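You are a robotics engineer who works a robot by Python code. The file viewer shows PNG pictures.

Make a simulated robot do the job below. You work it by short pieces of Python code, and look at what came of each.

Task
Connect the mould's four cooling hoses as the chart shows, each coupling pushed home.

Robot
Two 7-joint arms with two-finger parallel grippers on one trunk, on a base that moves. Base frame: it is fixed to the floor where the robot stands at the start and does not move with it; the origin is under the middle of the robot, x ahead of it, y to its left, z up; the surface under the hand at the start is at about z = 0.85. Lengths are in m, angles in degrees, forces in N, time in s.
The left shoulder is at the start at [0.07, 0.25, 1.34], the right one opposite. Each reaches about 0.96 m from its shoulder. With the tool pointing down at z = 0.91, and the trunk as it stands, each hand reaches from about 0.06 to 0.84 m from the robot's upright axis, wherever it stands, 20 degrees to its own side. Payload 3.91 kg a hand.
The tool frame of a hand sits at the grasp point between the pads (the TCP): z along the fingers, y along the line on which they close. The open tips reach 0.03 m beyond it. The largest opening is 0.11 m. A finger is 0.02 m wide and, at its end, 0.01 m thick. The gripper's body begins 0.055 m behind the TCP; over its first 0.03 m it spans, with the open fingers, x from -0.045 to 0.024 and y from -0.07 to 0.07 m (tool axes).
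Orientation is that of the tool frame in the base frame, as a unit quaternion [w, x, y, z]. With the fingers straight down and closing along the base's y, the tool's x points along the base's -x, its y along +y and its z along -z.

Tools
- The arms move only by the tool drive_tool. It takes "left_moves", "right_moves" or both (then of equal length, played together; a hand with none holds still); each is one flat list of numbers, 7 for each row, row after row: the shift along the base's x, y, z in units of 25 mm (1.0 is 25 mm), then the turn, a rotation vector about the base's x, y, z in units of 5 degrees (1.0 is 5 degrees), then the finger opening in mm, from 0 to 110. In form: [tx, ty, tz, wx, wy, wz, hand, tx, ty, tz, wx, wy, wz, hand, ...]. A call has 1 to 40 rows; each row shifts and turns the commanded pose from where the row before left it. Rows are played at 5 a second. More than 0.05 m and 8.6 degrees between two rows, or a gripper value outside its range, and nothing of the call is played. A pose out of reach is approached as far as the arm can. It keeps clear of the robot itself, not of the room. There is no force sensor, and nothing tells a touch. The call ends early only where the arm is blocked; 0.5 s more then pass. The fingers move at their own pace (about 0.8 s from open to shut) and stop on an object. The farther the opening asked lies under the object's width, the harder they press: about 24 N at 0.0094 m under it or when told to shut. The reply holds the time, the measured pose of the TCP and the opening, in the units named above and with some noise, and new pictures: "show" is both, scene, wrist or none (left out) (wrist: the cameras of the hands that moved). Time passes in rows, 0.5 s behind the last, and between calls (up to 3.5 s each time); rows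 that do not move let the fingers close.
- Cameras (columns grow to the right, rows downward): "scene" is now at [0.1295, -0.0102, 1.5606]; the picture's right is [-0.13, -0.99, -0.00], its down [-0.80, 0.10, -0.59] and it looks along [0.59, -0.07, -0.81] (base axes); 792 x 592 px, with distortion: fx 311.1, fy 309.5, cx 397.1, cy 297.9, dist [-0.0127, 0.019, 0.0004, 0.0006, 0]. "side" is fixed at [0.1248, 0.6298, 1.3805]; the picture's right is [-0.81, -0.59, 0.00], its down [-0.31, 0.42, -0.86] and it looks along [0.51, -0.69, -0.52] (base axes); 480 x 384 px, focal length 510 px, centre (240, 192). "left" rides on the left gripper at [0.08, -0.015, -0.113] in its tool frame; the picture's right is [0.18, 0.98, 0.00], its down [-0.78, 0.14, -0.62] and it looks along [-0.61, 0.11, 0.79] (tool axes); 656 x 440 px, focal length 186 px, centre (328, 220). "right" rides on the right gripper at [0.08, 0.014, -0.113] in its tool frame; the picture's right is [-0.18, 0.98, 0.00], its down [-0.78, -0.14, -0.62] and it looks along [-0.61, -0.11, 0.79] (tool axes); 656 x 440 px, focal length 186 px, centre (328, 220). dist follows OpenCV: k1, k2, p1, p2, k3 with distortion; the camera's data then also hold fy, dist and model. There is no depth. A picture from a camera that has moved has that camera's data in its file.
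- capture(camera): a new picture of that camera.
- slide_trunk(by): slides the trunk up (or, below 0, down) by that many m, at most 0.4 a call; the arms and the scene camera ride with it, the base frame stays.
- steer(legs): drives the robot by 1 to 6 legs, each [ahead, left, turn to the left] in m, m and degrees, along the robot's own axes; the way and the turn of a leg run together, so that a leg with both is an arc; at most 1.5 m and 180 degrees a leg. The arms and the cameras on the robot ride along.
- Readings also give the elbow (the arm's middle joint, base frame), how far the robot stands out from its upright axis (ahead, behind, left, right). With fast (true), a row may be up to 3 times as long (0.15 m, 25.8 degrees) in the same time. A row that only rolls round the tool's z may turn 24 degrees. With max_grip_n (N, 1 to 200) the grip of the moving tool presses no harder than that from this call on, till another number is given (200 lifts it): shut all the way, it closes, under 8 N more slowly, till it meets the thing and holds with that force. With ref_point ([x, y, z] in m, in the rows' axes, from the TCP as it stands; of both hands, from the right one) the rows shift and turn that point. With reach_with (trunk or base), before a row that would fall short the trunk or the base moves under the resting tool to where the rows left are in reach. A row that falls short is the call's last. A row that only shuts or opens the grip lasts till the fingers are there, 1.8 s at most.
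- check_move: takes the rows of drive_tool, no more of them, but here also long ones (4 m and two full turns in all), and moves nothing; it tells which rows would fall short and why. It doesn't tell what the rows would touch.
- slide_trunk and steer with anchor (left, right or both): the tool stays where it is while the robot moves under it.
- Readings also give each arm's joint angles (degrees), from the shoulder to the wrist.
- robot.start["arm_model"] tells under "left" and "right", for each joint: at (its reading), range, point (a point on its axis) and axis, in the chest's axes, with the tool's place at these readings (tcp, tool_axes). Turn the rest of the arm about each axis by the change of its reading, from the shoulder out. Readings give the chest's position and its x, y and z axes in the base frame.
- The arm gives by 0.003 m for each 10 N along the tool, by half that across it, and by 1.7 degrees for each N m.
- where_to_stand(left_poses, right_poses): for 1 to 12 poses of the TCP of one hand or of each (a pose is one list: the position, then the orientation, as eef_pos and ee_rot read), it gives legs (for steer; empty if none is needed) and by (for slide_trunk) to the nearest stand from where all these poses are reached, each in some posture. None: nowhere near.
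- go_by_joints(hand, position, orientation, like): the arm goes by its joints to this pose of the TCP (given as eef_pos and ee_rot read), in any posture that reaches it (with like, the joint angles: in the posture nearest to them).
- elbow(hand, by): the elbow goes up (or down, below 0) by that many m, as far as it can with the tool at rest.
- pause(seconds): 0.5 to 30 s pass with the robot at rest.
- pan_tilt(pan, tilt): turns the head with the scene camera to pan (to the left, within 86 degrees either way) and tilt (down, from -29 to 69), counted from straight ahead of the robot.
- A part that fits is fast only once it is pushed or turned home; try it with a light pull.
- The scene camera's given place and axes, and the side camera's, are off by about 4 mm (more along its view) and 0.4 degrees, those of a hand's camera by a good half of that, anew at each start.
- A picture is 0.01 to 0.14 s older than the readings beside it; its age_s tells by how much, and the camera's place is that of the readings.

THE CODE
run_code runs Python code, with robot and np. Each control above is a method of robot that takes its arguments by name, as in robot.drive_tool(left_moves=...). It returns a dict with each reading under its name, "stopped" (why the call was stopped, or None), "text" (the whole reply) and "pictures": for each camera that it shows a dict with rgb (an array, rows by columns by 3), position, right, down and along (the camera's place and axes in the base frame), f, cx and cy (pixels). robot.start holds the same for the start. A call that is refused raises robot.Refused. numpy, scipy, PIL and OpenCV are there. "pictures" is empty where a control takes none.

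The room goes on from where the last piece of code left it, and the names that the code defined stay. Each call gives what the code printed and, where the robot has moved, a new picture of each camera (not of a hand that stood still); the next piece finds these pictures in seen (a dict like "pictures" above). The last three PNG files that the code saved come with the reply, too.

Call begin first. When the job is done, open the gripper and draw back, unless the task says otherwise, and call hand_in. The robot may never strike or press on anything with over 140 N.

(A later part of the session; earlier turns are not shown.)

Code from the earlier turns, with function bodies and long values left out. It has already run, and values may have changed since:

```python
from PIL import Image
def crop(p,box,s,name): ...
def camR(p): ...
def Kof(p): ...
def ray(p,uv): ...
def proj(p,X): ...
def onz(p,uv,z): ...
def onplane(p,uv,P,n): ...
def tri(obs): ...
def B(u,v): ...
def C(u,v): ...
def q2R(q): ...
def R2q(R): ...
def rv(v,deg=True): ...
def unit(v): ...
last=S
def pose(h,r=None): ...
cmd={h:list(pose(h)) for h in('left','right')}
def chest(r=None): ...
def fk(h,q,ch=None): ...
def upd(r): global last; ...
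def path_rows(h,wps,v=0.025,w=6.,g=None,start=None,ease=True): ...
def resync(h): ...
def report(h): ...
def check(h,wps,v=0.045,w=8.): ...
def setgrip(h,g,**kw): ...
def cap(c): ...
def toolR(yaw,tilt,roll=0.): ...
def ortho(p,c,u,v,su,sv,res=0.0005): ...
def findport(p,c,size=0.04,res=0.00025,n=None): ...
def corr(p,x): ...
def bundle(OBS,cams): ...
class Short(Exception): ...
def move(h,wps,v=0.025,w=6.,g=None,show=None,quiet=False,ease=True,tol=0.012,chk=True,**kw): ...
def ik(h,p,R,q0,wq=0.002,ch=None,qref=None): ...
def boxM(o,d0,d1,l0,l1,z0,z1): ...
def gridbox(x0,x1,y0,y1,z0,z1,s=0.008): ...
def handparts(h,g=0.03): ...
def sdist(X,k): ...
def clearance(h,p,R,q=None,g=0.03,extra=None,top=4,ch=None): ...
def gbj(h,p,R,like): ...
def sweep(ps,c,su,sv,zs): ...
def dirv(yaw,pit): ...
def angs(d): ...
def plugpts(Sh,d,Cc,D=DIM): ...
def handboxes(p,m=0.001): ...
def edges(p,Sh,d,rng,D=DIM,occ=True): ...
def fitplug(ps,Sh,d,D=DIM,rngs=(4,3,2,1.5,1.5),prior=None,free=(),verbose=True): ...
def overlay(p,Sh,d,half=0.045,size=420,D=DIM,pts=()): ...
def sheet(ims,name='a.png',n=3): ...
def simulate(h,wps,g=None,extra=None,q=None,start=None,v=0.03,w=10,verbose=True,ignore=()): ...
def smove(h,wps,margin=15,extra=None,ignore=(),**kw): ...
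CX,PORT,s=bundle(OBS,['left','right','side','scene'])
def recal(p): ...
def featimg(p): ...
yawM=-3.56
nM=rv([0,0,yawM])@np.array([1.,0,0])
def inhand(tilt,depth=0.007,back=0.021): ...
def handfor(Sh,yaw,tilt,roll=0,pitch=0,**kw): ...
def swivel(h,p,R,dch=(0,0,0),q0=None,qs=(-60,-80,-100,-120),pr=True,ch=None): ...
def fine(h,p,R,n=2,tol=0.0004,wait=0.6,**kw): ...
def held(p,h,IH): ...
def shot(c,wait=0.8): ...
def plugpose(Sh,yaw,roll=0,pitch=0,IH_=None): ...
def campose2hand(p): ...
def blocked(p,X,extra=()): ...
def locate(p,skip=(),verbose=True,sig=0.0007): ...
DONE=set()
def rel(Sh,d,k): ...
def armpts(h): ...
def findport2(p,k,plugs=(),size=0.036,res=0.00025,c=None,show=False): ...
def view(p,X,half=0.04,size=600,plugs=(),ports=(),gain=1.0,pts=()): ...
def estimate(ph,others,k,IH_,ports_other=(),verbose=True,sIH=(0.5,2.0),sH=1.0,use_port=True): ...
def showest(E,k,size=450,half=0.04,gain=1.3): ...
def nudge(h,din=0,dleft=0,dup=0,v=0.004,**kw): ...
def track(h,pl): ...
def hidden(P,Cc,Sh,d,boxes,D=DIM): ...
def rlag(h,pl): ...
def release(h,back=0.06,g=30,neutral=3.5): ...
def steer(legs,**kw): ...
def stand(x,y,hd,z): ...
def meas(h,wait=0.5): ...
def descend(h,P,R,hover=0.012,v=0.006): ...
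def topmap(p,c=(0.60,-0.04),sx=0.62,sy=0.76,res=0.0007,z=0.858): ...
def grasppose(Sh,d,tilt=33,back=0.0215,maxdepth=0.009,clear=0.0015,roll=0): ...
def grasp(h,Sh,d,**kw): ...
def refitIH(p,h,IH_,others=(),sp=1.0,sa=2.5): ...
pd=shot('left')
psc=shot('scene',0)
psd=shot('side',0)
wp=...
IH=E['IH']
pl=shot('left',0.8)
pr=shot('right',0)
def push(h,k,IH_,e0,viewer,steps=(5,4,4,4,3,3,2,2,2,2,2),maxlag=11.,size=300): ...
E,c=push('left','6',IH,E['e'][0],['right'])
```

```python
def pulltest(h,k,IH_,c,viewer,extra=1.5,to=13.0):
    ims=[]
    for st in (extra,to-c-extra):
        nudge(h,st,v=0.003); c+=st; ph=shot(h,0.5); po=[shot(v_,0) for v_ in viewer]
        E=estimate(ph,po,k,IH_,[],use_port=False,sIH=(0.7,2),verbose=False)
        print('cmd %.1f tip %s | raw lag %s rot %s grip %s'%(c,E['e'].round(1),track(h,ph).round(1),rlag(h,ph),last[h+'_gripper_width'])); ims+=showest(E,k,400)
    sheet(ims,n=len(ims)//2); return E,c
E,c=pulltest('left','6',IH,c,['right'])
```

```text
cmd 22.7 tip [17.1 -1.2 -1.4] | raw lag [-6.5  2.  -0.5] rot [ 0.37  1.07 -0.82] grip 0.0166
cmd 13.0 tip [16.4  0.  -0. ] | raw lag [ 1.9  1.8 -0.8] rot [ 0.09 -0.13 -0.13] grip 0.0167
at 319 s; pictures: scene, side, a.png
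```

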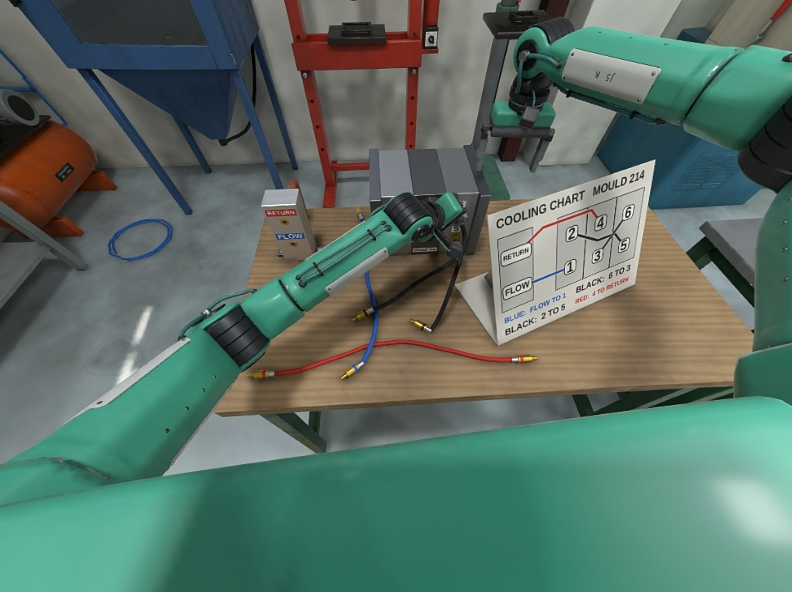

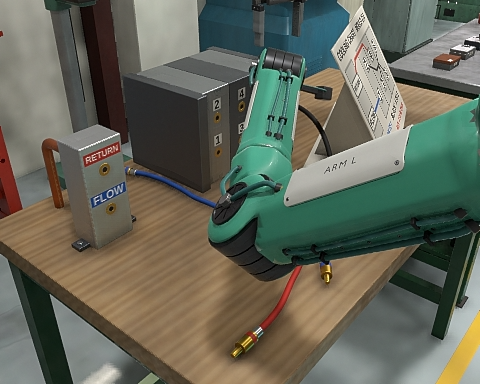

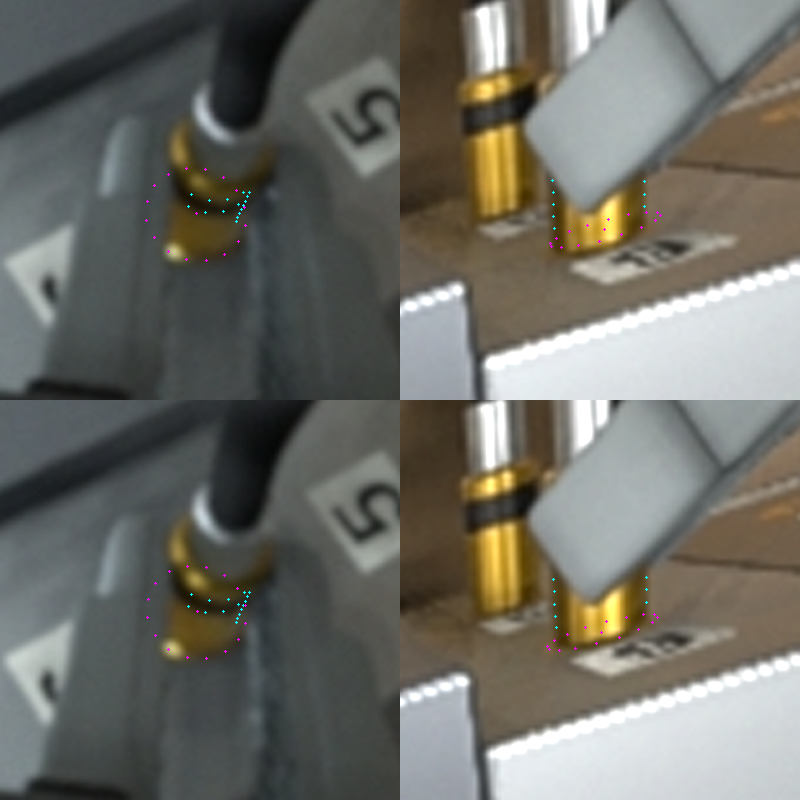

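```python
P,R=release('left',neutral=4); DONE.add('6')
smove('left',[(P-0.05*R[:,2]+[0,0.015,0.0],None),(P+[-0.05,0.13,0.05],toolR(-15,30,25))],v=0.015,margin=10)
smove('left',[(np.array([0.56,-0.05,1.0]),toolR(-25,5,5))],v=0.02); p1=shot('left')
smove('left',[(np.array([0.52,0.02,0.97]),toolR(-45,15,0))],v=0.02); p2=shot('left'); pr=shot('right',0); psc=shot('scene',0)
sheet([p1['rgb'],p2['rgb']],'a.png'); Image.fromarray(topmap(p1,(0.5,-0.1),0.3,0.4,0.0005)).save('b.png')
sheet([view(pr,PORT['6']-0.02*nM,0.06,450,[(PORT['6'],nM),(PORT['5'],nM)],[],1.2)],'c.png')
```

```text
left grip 0.031
left pos [ 0.6226 -0.0884  1.0559] err mm [-1.4  1.5  0.2] deg [ 0.03  0.   -0.05] grip 0.031 q [63.4, 16.5, -67.8, 97.6, 51.7, -70.2, 64.7]
   planned clearance 22.7 now [(54.8, 'fing', 'plateL'), (58.7, 'bump', 'plateL')]
left pos [ 0.56   -0.0481  1.0009] err mm [0.  1.9 0.9] deg [ 0.25  0.06 -0.22] grip 0.031 q [68.7, 14.3, -76.7, 93.9, 68.9, -91.8, 50.1]
   planned clearance 66.1 now [(95.3, 'bump', 'plateL'), (101.5, 'body', 'plateL')]
left pos [0.519  0.0217 0.9707] err mm [-1.   1.7  0.7] deg [ 0.23  0.22 -0.17] grip 0.031 q [65.0, 28.4, -80.5, 111.2, 59.9, -82.9, 34.7]
   planned clearance 87.7 now [(88.4, 'fing', 'table'), (139.9, 'body', 'plateL')]
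at 329 s; pictures: scene, left, side, a.png, b.png, c.png
```

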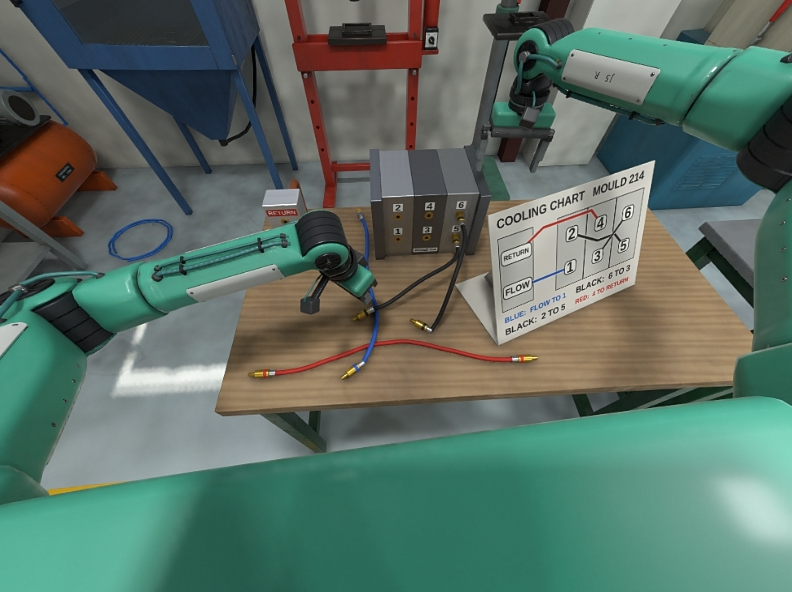

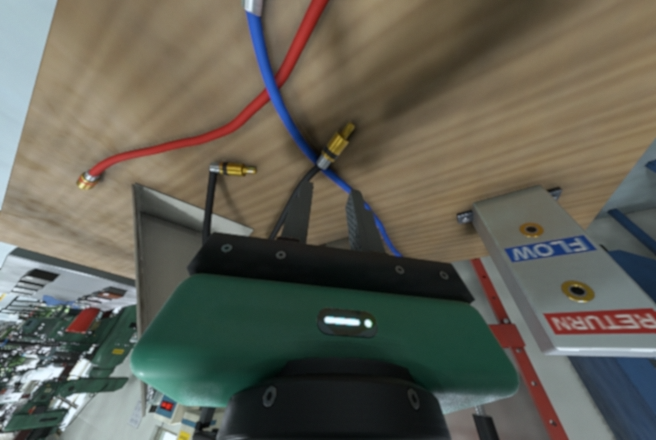

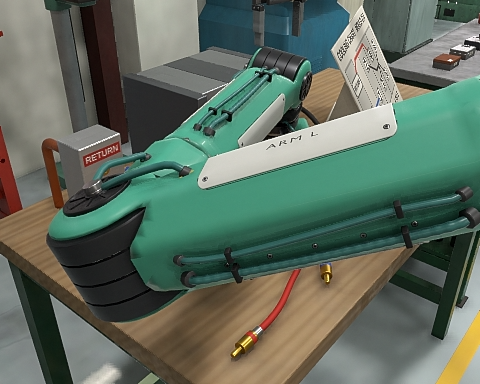

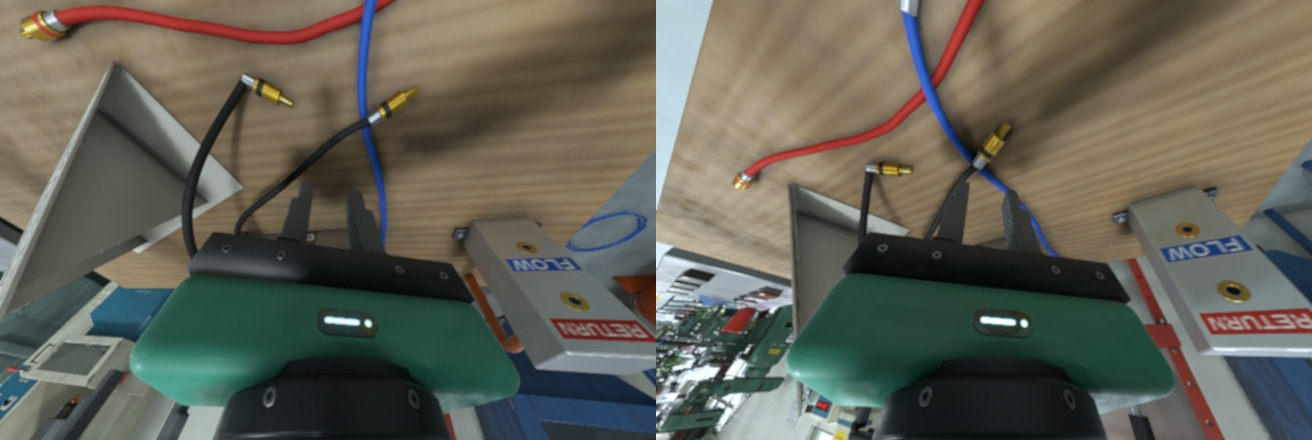

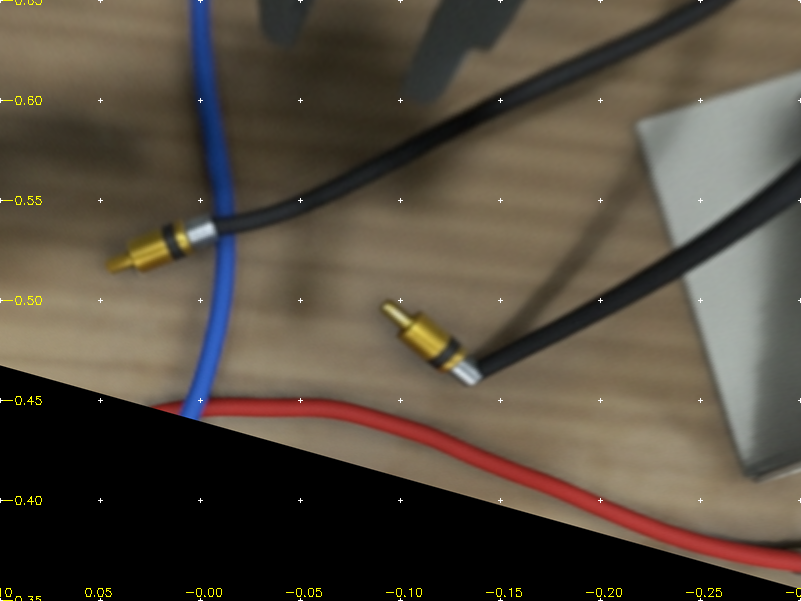

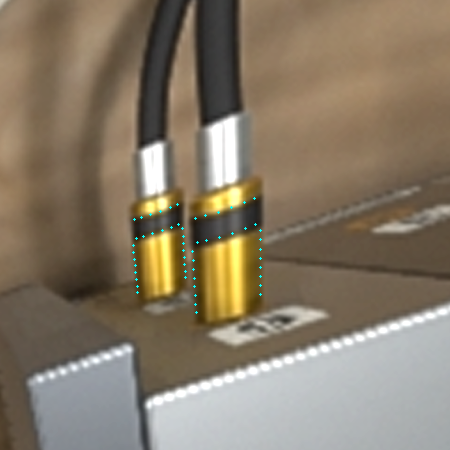

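```python
def tableprior(S_,d_): return np.array([(min((S_-0.028*d_)[2],S_[2])-0.8595)*1000*0.3])
Sh,d=fitplug([p1,p2,pr],[0.487,-0.104,0.859],dirv(50,0),rngs=(5,4,3,2,1.5),prior=tableprior)
def hose3d(pa,pb,uva,uvb):
    """uva: points along the hose in picture a; uvb: polyline in picture b"""
    uvb=np.array(uvb,float); L=np.vstack([np.linspace(uvb[i],uvb[i+1],15) for i in range(len(uvb)-1)]); out=[]
    for u in uva:
        c=[tri([(pa,u),(pb,w)]) for w in L]; X,e=min(c,key=lambda t:t[1][0]); out.append(X); print(X.round(3),e,end='; ')
    print(); return np.array(out)
HB=hose3d(p1,psc,[(243,85),(226,108),(208,138),(194,175),(188,215)],[(433,328),(442,311),(451,290),(458,268),(463,245),(464,228)])
HBs=np.vstack([np.linspace(HB[i],HB[i+1],6) for i in range(len(HB)-1)])
(P,R),depth=grasppose(Sh,d); print(depth)
def plugsX(): return {'plug'+k:(np.array([PORT[k]-s*nM for s in np.arange(0,0.061,0.005)]),0.009) for k in DONE}
wp=[(np.array([0.50,-0.03,1.03]),toolR(10,25)),(P+[0,0,0.08],R),(P+[0,0,0.03],R),(P,R)]
simulate('left',wp,extra={'hoseB':(HBs,0.006),**armpts('right')},g=0.04,ignore=[('fing','table')]); check('left',wp)
sheet([view(q,Sh,0.05,400,[(Sh,d)]) for q in(p1,p2,pr)])
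```

```text
Sh [ 0.4876 -0.1051  0.8575] yaw,pitch [52.  -0.3] n [48, 45, 0] rms 0.64 sd [0.15 0.37 0.75 0.96 1.92] {}
[ 0.467 -0.141  0.859] [1.4, 1.4]; [ 0.481 -0.156  0.887] [0.6, 0.6]; [ 0.499 -0.172  0.919] [0.6, 0.6]; [ 0.524 -0.189  0.949] [0.7, 0.7]; [ 0.554 -0.205  0.973] [0.7, 0.7]; 
0.005391371459170525
  sim [ 0.5  -0.03  1.03] q [  63.   13.  -76.  113.   42. -110.   95.] ikerr 0.0 [(133.6, ('fing', 'hoseB')), (148.7, ('body', 'board')), (151.3, ('body', 'plateL'))]
  sim [ 0.47  -0.128  0.963] q [  71.   -9.  -96.   87.   54. -114.  147.] ikerr 0.0 [(29.7, ('fing', 'hoseB')), (30.3, ('body', 'board')), (53.0, ('body', 'hoseB'))]
  sim [ 0.47  -0.128  0.913] q [  68.  -10. -100.   84.   51. -110.  147.] ikerr 0.0 [(2.9, ('fing', 'hoseB')), (16.0, ('body', 'hoseB')), (29.4, ('body', 'board'))]
  sim [ 0.47  -0.128  0.883] q [  66.  -10. -102.   81.   49. -107.  146.] ikerr 0.0 [(-4.1, ('fing', 'hoseB')), (-3.4, ('body', 'hoseB')), (26.6, ('bump', 'hoseB'))]
16 rows: every row is in reach
at 329 s; pictures: scene, side, a.png
```

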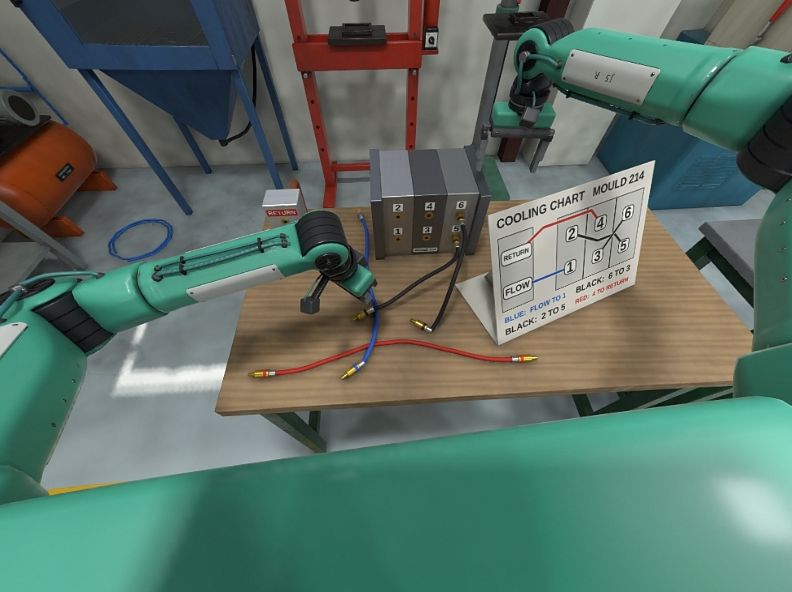

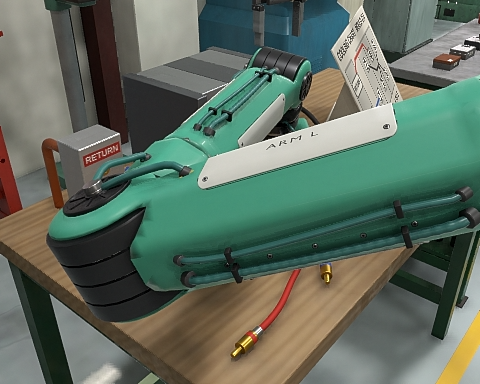

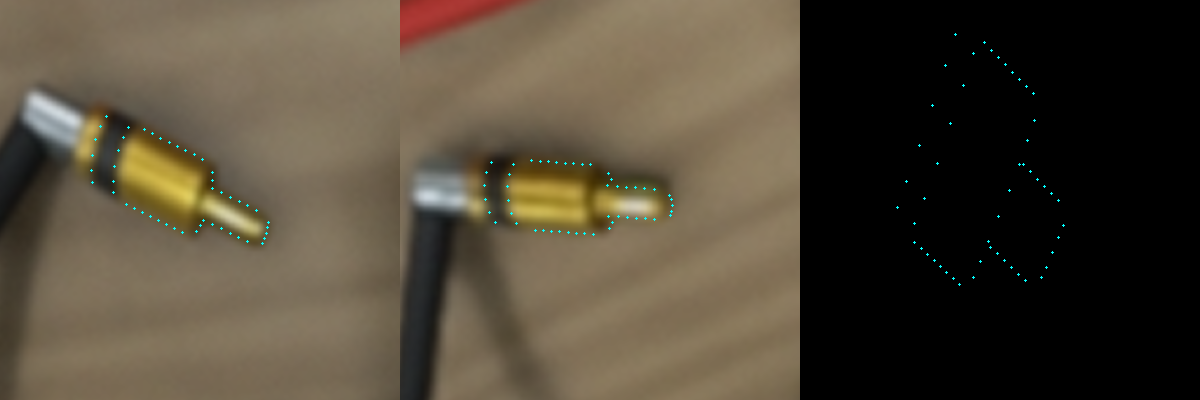

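```python
Sh[2]=0.8593; d=dirv(52,0)
(P,R),depth=grasppose(Sh,d,tilt=28,back=0.021)
wp=[(np.array([0.50,-0.03,1.03]),toolR(10,25)),(P+[0,0,0.08]+0.01*d,R)]
smove('left',wp,extra={'hoseB':(HBs,0.006),**armpts('right')},g=27,v=0.02); p3=shot('left')
smove('left',[(P+[0,0,0.035]+0.005*d,R)],v=0.01); p4=shot('left')
Sh,d=fitplug([p1,p2,p3,p4],Sh,d,rngs=(3,2,1.5,1.5),prior=tableprior)
sheet([view(q,Sh,0.05,400,[(Sh,d)]) for q in(p1,p3,p4)])
```

```text
left pos [ 0.4767 -0.117   0.9622] err mm [-0.9  0.9 -1.2] deg [ 0.12  0.27 -0.01] grip 0.0266 q [76.7, -6.5, -99.6, 90.3, 62.8, -106.6, 149.5]
   planned clearance 39.9 now [(41.0, 'fing', 'hoseB'), (42.0, 'body', 'board')]
left pos [ 0.4743 -0.1202  0.9187] err mm [-0.2  1.6  0.3] deg [ 0.05  0.23 -0.14] grip 0.0266 q [73.4, -7.6, -103.0, 87.1, 59.8, -103.2, 149.5]
   planned clearance 33.6 now [(34.1, 'wrist', 'board'), (36.7, 'fing', 'table')]
Sh [ 0.4874 -0.1045  0.8586] yaw,pitch [49.8 -3.2] n [46, 42, 44, 40] rms 0.49 sd [0.12 0.13 0.2  0.54 0.57] {}
at 337 s; pictures: scene, left, side, a.png
```

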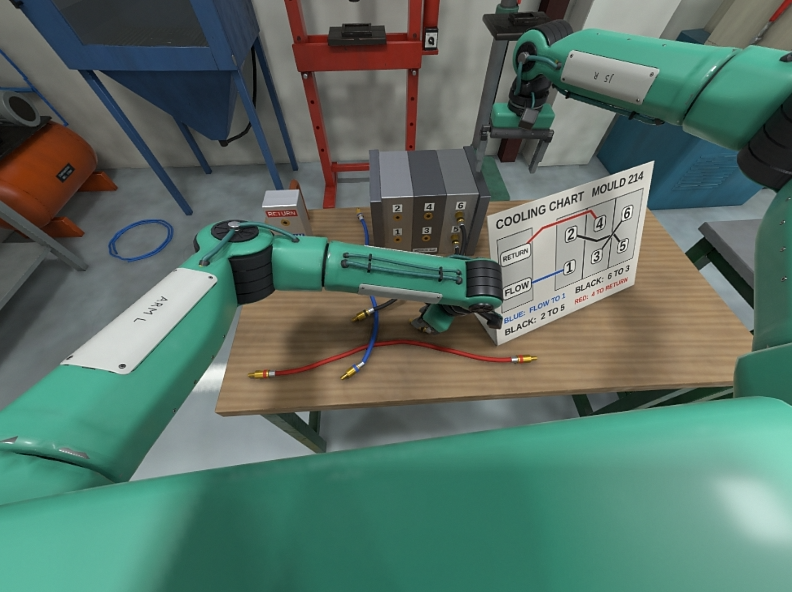

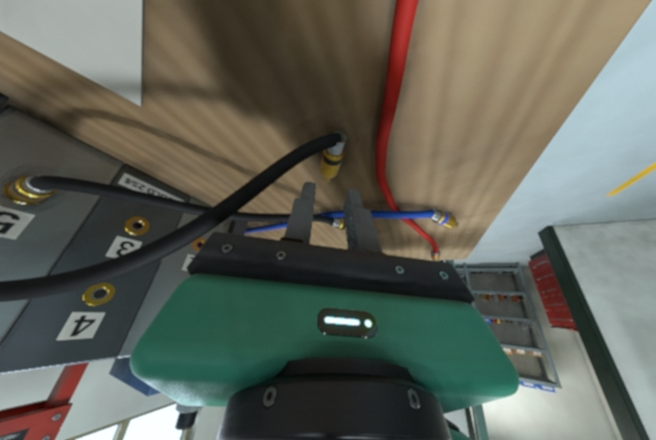

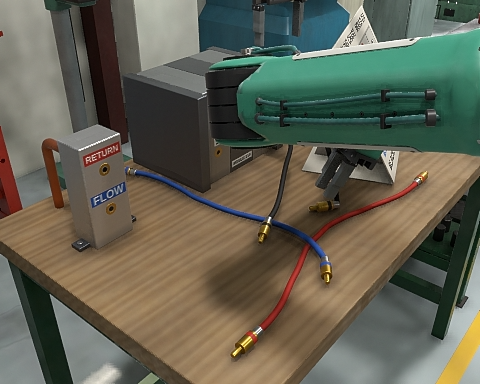

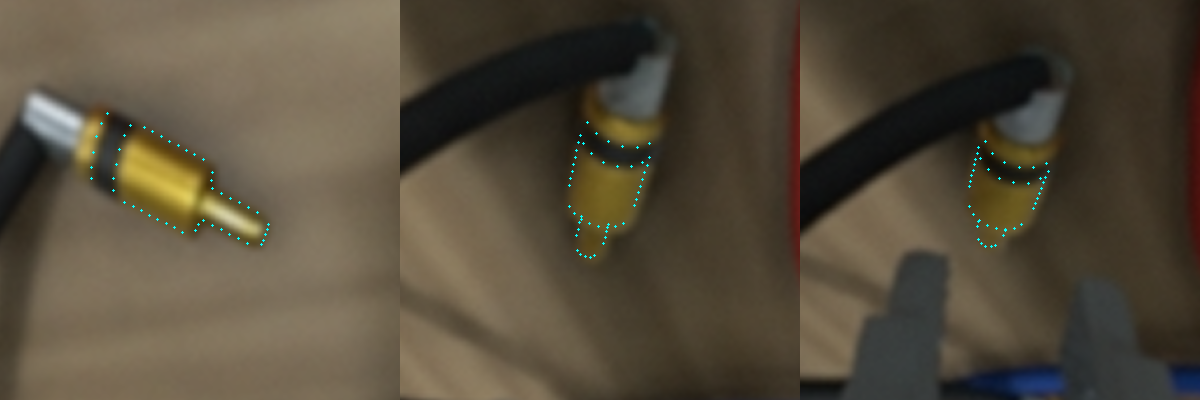

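```python
Sh=np.array([0.4875,-0.1040,0.8593]); d=dirv(51,0)
(P,R),depth=grasppose(Sh,d,tilt=28,back=0.0205)
move('left',(P+[0,0,0.016]+0.003*d+[0.001,-0.001,0.0005],R),v=0.006); p5=shot('left',0.5)
move('left',(P+[0,0,0.006]+[0.001,-0.001,0.0005],R),v=0.004); p6=shot('left',0.5); psd=shot('side',0)
sheet([view(q,Sh,0.05,400,[(Sh,d)],gain=1.4) for q in(p5,p6,psd)])
```

```text
left pos [ 0.4726 -0.1204  0.8995] err mm [-1.6  2.3 -0.4] deg [0.27 0.27 0.38] grip 0.0266 q [73.1, -8.2, -105.0, 85.7, 59.7, -101.1, 149.4]
left pos [ 0.4715 -0.1227  0.8903] err mm [-0.8  2.3  0.4] deg [ 0.3   0.47 -0.11] grip 0.0266 q [72.2, -8.6, -105.7, 84.9, 58.9, -100.4, 149.0]
at 341 s; pictures: scene, left, side, a.png
```

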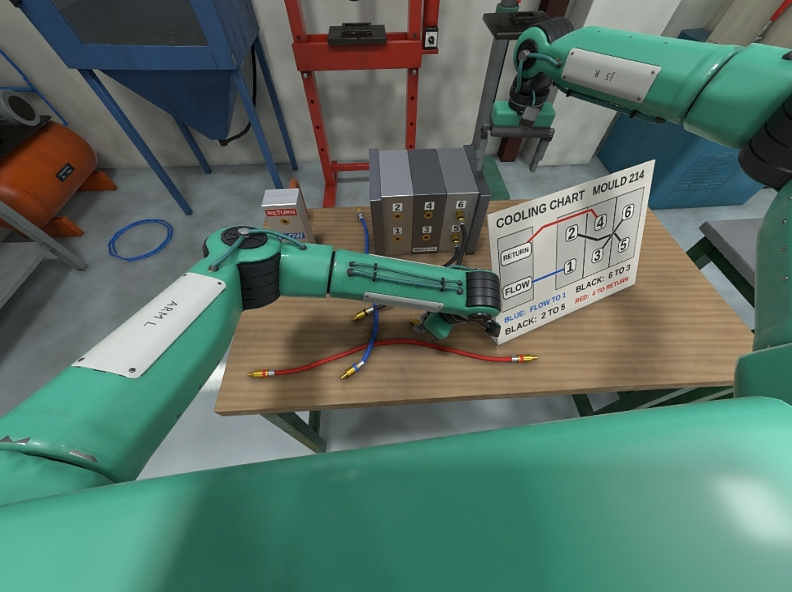

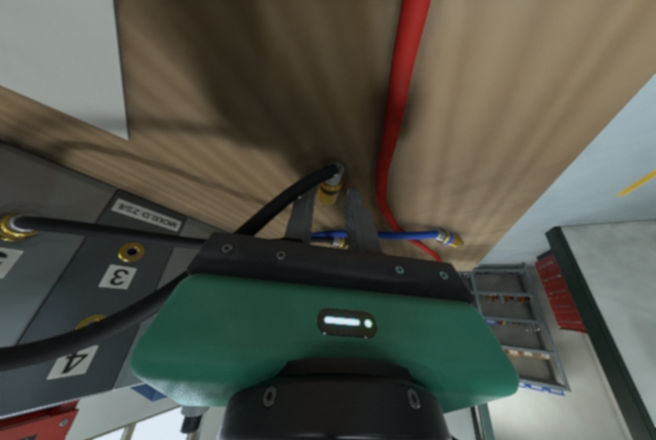

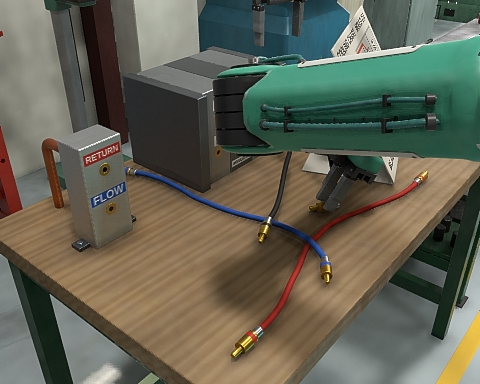

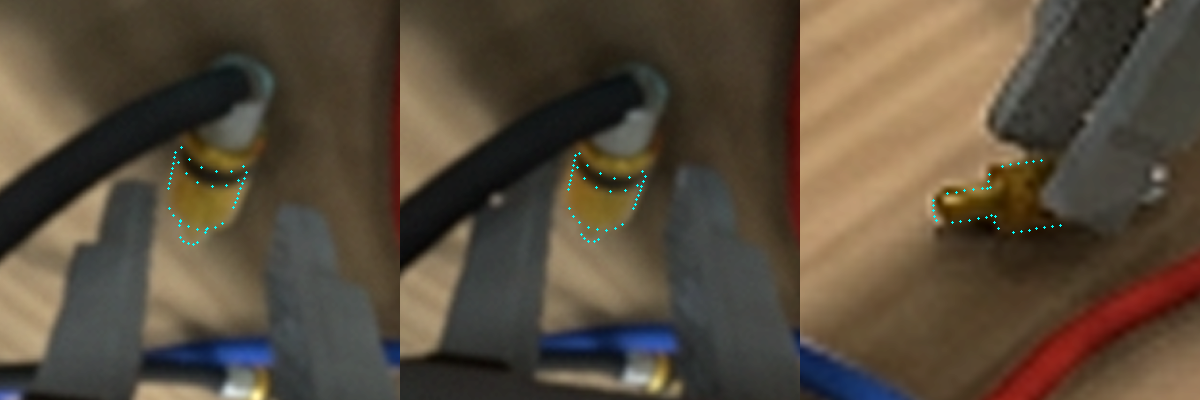

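```python
move('left',(P+[0.001,-0.001,0.0003],R),v=0.003); pa=shot('left',0.5)
setgrip('left',0); pb=shot('left',0.5); psd=shot('side',0)
IH=(R.T@(Sh-P)+[0,-0.001,0],R.T@d); print(IH); IH=refitIH(pb,'left',IH)
move('left',(cmd['left'][0]+[0.012,0.006,0.04],None),v=0.008); pc=shot('left',0.5); psd2=shot('side',0); refitIH(pc,'left',IH)
sheet([view(pa,Sh,0.04,400,[(Sh,d)],gain=1.4)]+[view(q,held(q,'left',IH)[0],0.04,400,[held(q,'left',IH)],gain=1.4) for q in(pb,pc)]+[view(psd,Sh,0.04,400,[(Sh,d)],gain=1.4),view(psd2,held(pc,'left',IH)[0],0.04,400,[held(pc,'left',IH)],gain=1.4)])
```

```text
left pos [ 0.4712 -0.1251  0.8842] err mm [-1.1 -0.1  0.5] deg [ 0.25  0.32 -0.14] grip 0.0266 q [71.7, -8.7, -106.0, 84.3, 58.4, -100.0, 148.8]
left grip 0.0167
(array([-0.0114, -0.001 ,  0.0334]), array([-0.8829,  0.    ,  0.4695]))
IH [-0.0102 -0.0002  0.0344] [-0.865  -0.0046  0.5017] tilt 30.1
left pos [ 0.4832 -0.1176  0.9228] err mm [-1.1  1.4 -0.9] deg [ 0.25 -0.2  -0.19] grip 0.0167 q [74.7, -7.1, -102.9, 87.1, 59.9, -102.7, 147.8]
IH [-0.0096  0.0004  0.0348] [-0.8492  0.002   0.5281] tilt 31.9
at 347 s; pictures: scene, left, side, a.png
```

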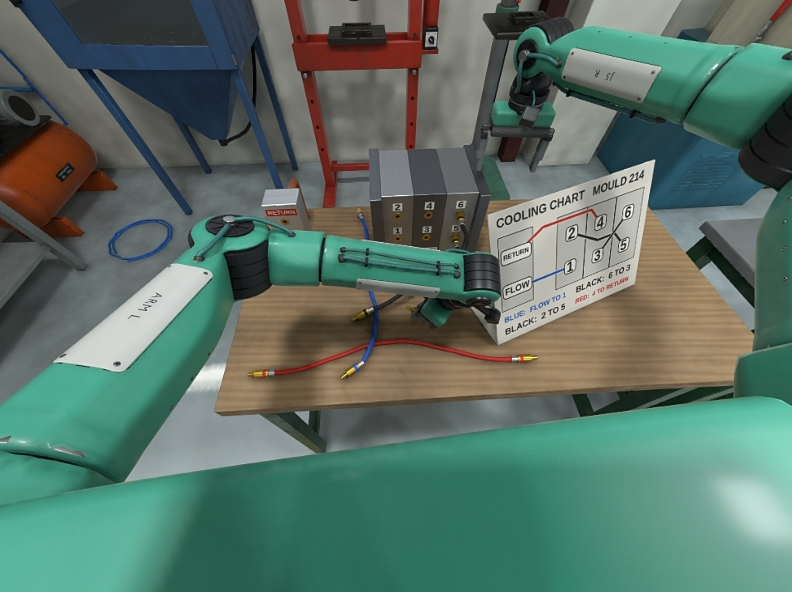

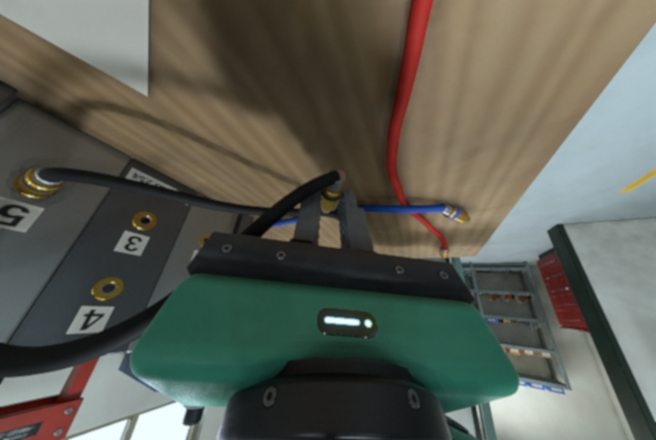

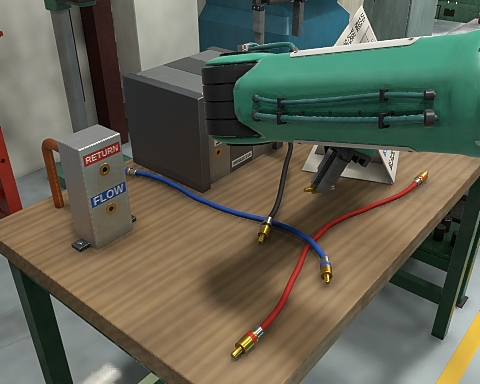

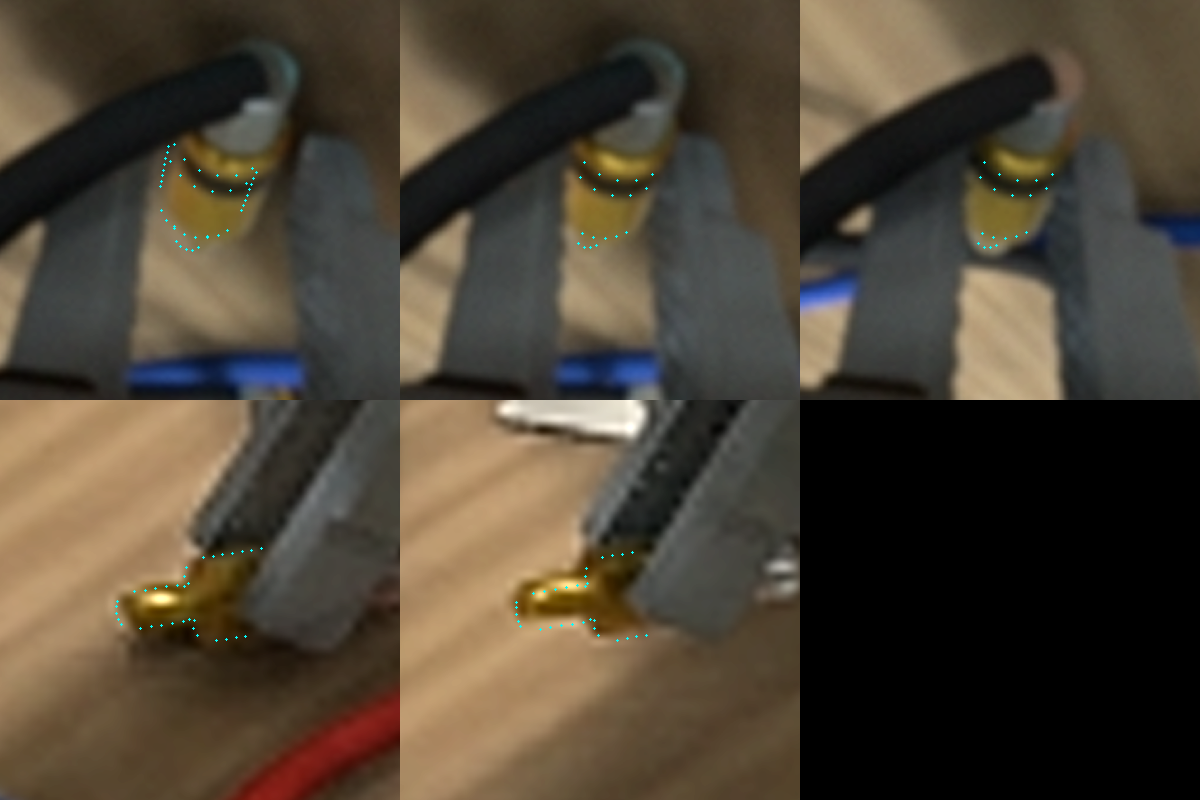

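```python
IH=(np.array([-0.0106,-0.0003,0.0337]),unit([-np.cos(np.radians(28.5)),0,np.sin(np.radians(28.5))]))
wp=[plugpose([0.52,-0.085,0.96],35,15),plugpose([0.56,-0.09,0.965],10,28)]
simulate('left',wp+[plugpose([0.62,-0.125,0.94],yawM,28),plugpose(PORT['3']-0.0305*nM,yawM,25),plugpose(PORT['3'],yawM,25)],extra={**plugsX(),**armpts('right')},g=0.03)
smove('left',wp,v=0.01,w=4,extra=armpts('right'))
```

```text
sim [ 0.495 -0.094  0.984] q [  81.    3. -103.  105.   49.  -93.  144.] ikerr 0.0 [(54.9, ('body', 'board')), (55.4, ('cam', 'board')), (59.9, ('fing', 'table'))]
  sim [ 0.533 -0.083  0.987] q [  82.   16. -105.  111.   37.  -65.  128.] ikerr 0.0 [(96.7, ('body', 'board')), (96.9, ('fing', 'table')), (119.5, ('cam', 'board'))]
  sim [ 0.595 -0.112  0.962] q [  83.   14. -108.   96.   46.  -45.  108.] ikerr 0.0 [(72.6, ('fing', 'table')), (83.0, ('fing', 'plateL')), (83.2, ('body', 'board'))]
  sim [ 0.652 -0.15   0.938] q [  82.    5. -109.   79.   55.  -42.   97.] ikerr 0.0 [(32.8, ('fing', 'mould')), (41.0, ('bump', 'plateL')), (42.5, ('fing', 'plug5'))]
  sim [ 0.683 -0.152  0.938] q [  82.    3. -109.   72.   60.  -39.   91.] ikerr 0.0 [(2.3, ('fing', 'mould')), (13.0, ('bump', 'mould')), (21.5, ('body', 'plateL'))]
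left pos [ 0.532  -0.0803  0.9868] err mm [-0.9  2.5  0.3] deg [0.12 0.23 0.2 ] grip 0.0167 q [82.7, 16.5, -105.2, 111.9, 36.9, -65.3, 128.4]
   planned clearance 54.9 now [(100.9, 'fing', 'table'), (121.2, 'body', 'board')]
at 351 s; pictures: scene, left, side
```

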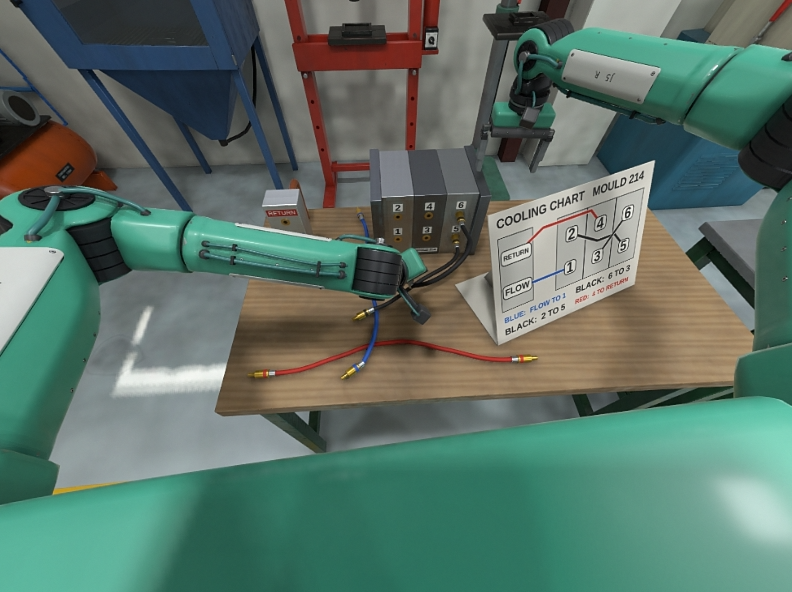

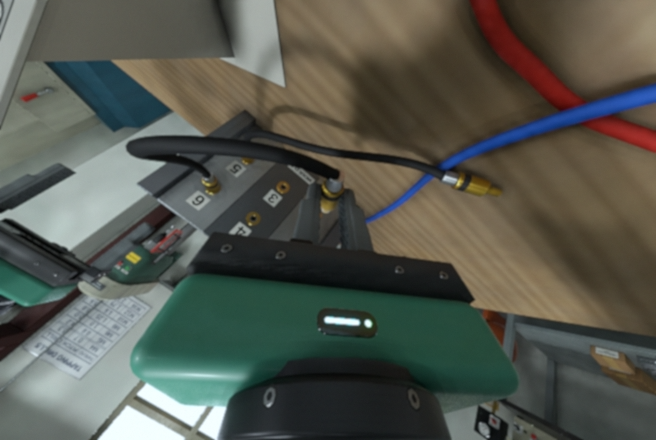

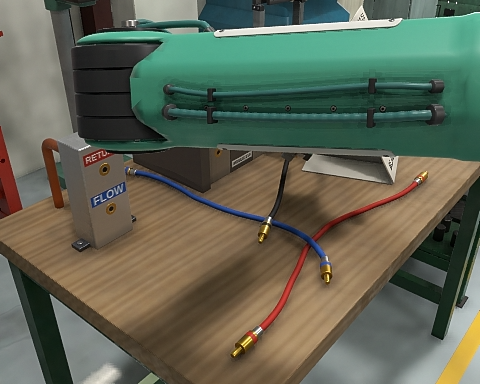

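```python
wp=[plugpose([0.62,-0.125,0.94],yawM,28),plugpose(PORT['3']-0.0305*nM,yawM,25)]
smove('left',wp,v=0.008,w=3,extra={**plugsX(),**armpts('right')})
pl=shot('left',1.0); pr=shot('right',0); E=estimate(pl,[pr],'3',IH,['3','4'],sIH=(1.0,2)); sheet(showest(E,'3',600))
```

```text
left pos [ 0.6535 -0.1489  0.9378] err mm [1.2 1.4 0. ] deg [ 0.17 -0.2  -0.14] grip 0.0167 q [83.6, 5.0, -109.7, 80.7, 54.3, -42.0, 98.9]
   planned clearance 32.8 now [(31.6, 'fing', 'mould'), (39.7, 'bump', 'plateL')]
  est tip in,left,up [-13.82   2.41  -1.58] yaw,pitch [ 0.9 -1.8] | plug shift [ 0.3  0.  -0.5 -1.1 -2. ] cam shifts [ 0.3 -1.5  1.1 -0.3 -0.1 -0. ] ports [(0, '3', (-1.6, 1.4)), (0, 'FLOW', (-2.0, 1.3))]
at 357 s; pictures: scene, left, side, a.png
```

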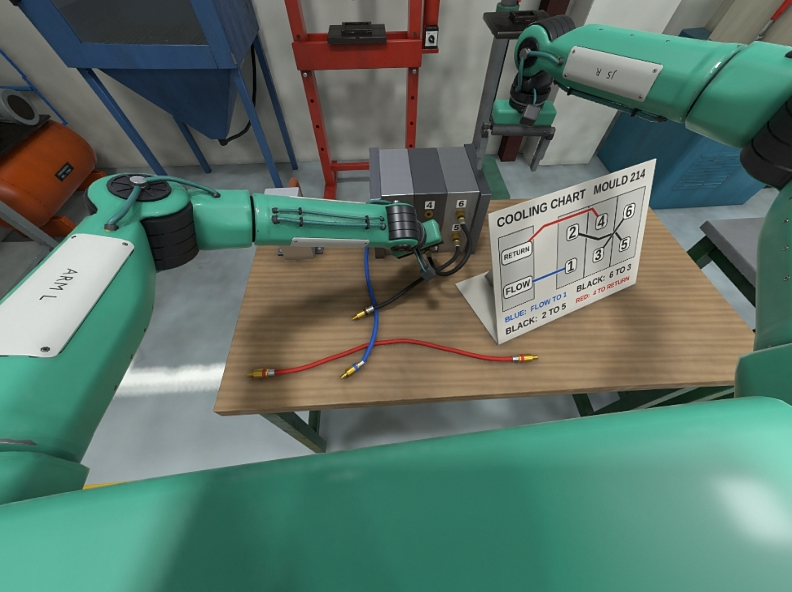

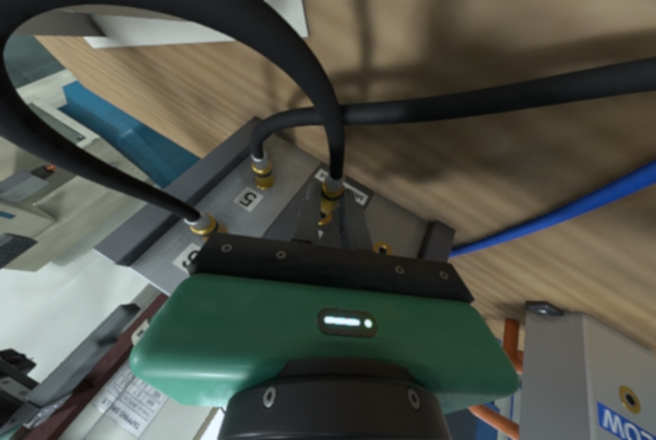

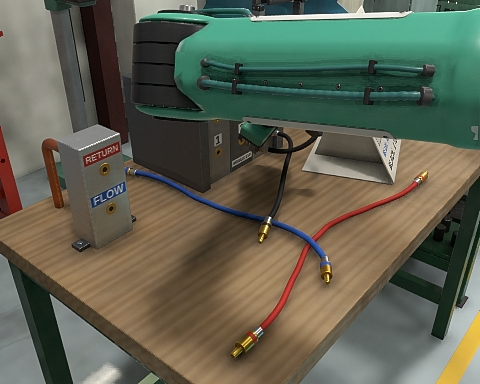

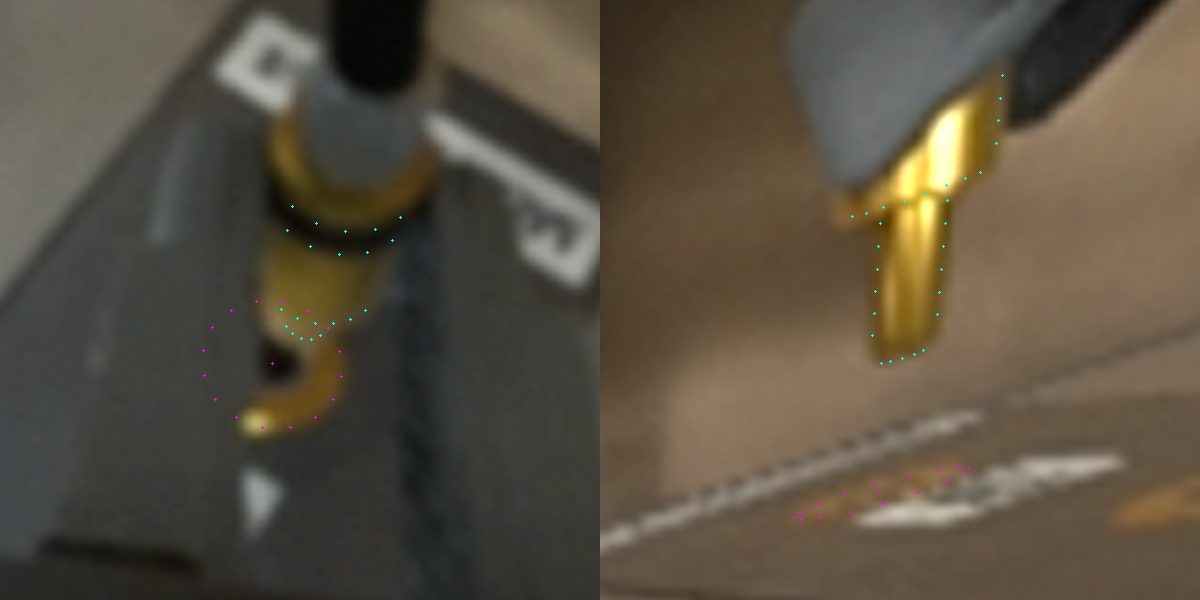

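```python
nudge('left',9.5,-E['e'][1]+0.2,-E['e'][2]-0.7)
pl=shot('left',0.8); pr=shot('right',0); E=estimate(pl,[pr],'3',IH,['3','4'],sIH=(1.0,2)); print(track('left',pl)); sheet(showest(E,'3',600))
```

```text
est tip in,left,up [-5.09 -0.24 -0.16] yaw,pitch [ 0.5 -2.5] | plug shift [-0.1 -0.1 -0.3 -0.7 -2.7] cam shifts [-0.9 -0.1  0.3 -0.1 -0.1 -0. ] ports [(0, '3', (-0.9, -1.3)), (0, 'FLOW', (1.3, -0.0))]
[-0.682   1.8727  0.5649]
at 358 s; pictures: scene, left, side, a.png
```

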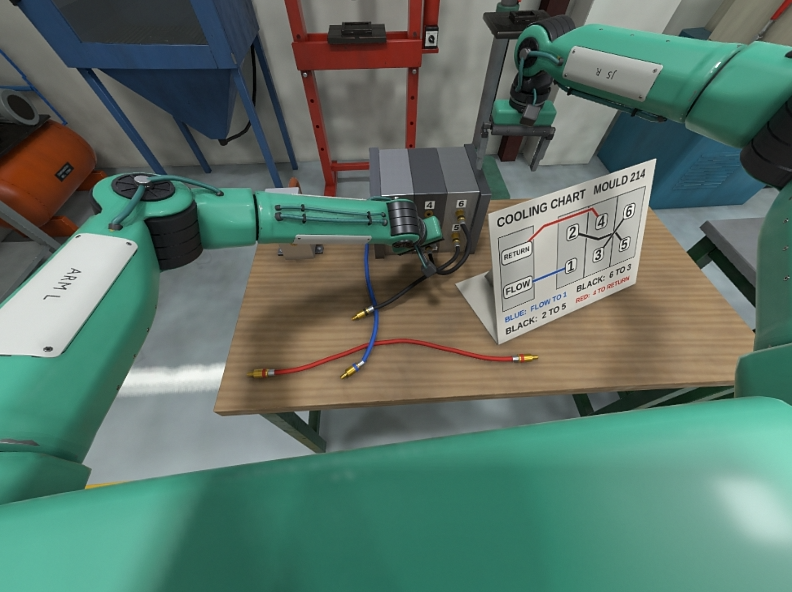

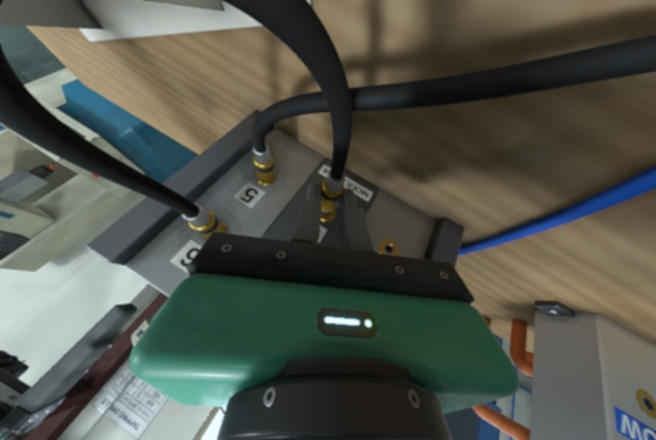

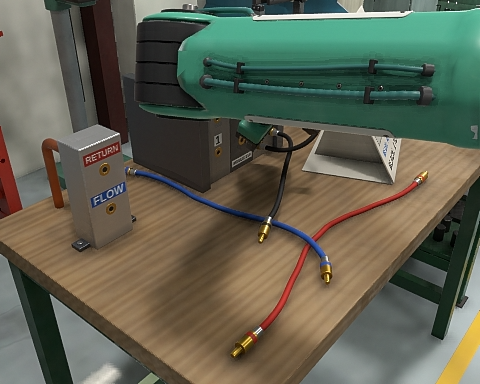

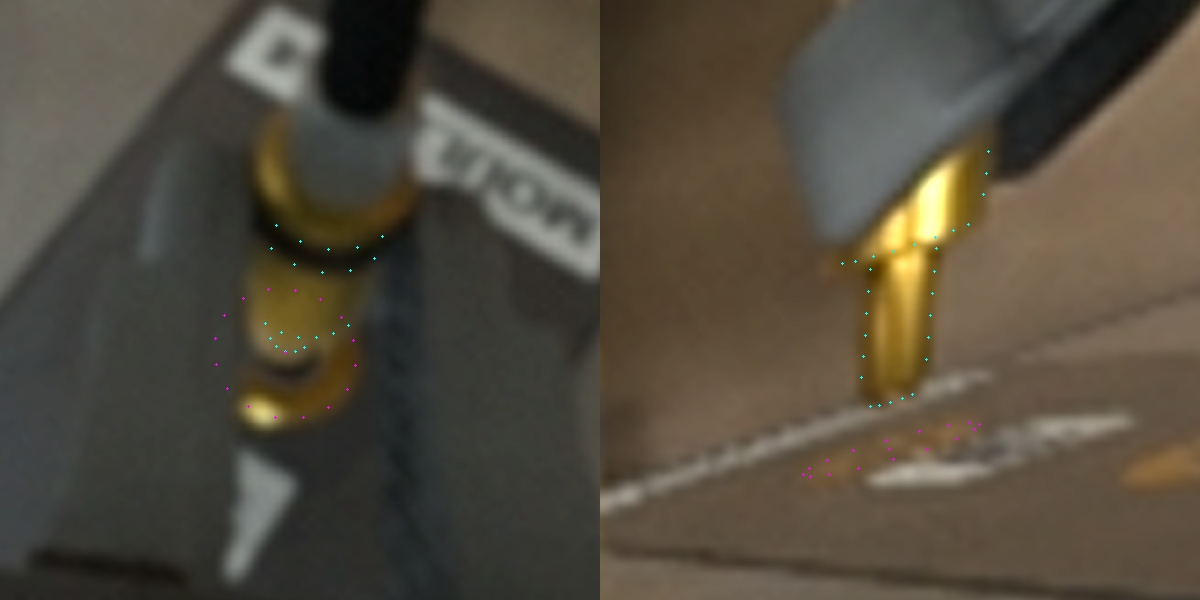

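```python
nudge('left',0,0,-0.5)
E,c=push('left','3',IH,E['e'][0],['right'],steps=(6,4,4,4,3,3,2,2,2,2,2))
```

```text
cmd 0.9 tip [ 2.6 -0.7 -0. ] lag -1.7 | raw lag [-0.4  2.1  0.1] 0.6 rot [ 0.25 -0.21 -0.19] grip 0.0167
cmd 4.9 tip [ 6.  -0.1 -0.2] lag -1.1 | raw lag [-1.6  1.3 -0.4] -0.4 rot [ 0.35  0.   -0.04] grip 0.0167
cmd 8.9 tip [ 7.8  0.3 -1.7] lag 1.1 | raw lag [-4.   3.2 -0.7] -1.8 rot [ 0.36  0.19 -0.04] grip 0.0167
cmd 12.9 tip [10.6  0.5 -1.3] lag 2.3 | raw lag [-4.5  2.8 -0.8] -2.7 rot [ 0.39  0.39 -0.1 ] grip 0.0167
cmd 15.9 tip [12.4 -0.8 -1.2] lag 3.6 | raw lag [-5.3  1.9 -0.3] -2.8 rot [ 0.41  0.52 -0.11] grip 0.0167
cmd 18.9 tip [13.1 -1.3 -0.3] lag 5.8 | raw lag [-7.6  1.8  0. ] -6.8 rot [ 0.5   0.69 -0.27] grip 0.0167
cmd 20.9 tip [14.2 -1.2 -0.6] lag 6.7 | raw lag [-8.3  2.6 -0.4] -8.4 rot [ 0.41  0.83 -0.27] grip 0.0167
cmd 22.9 tip [18.  -0.9 -0.7] lag 4.9 | raw lag [-6.5  3.6 -0.1] -5.2 rot [ 0.61  0.67 -0.2 ] grip 0.0167
seated
at 368 s; pictures: scene, left, side, a.png
```

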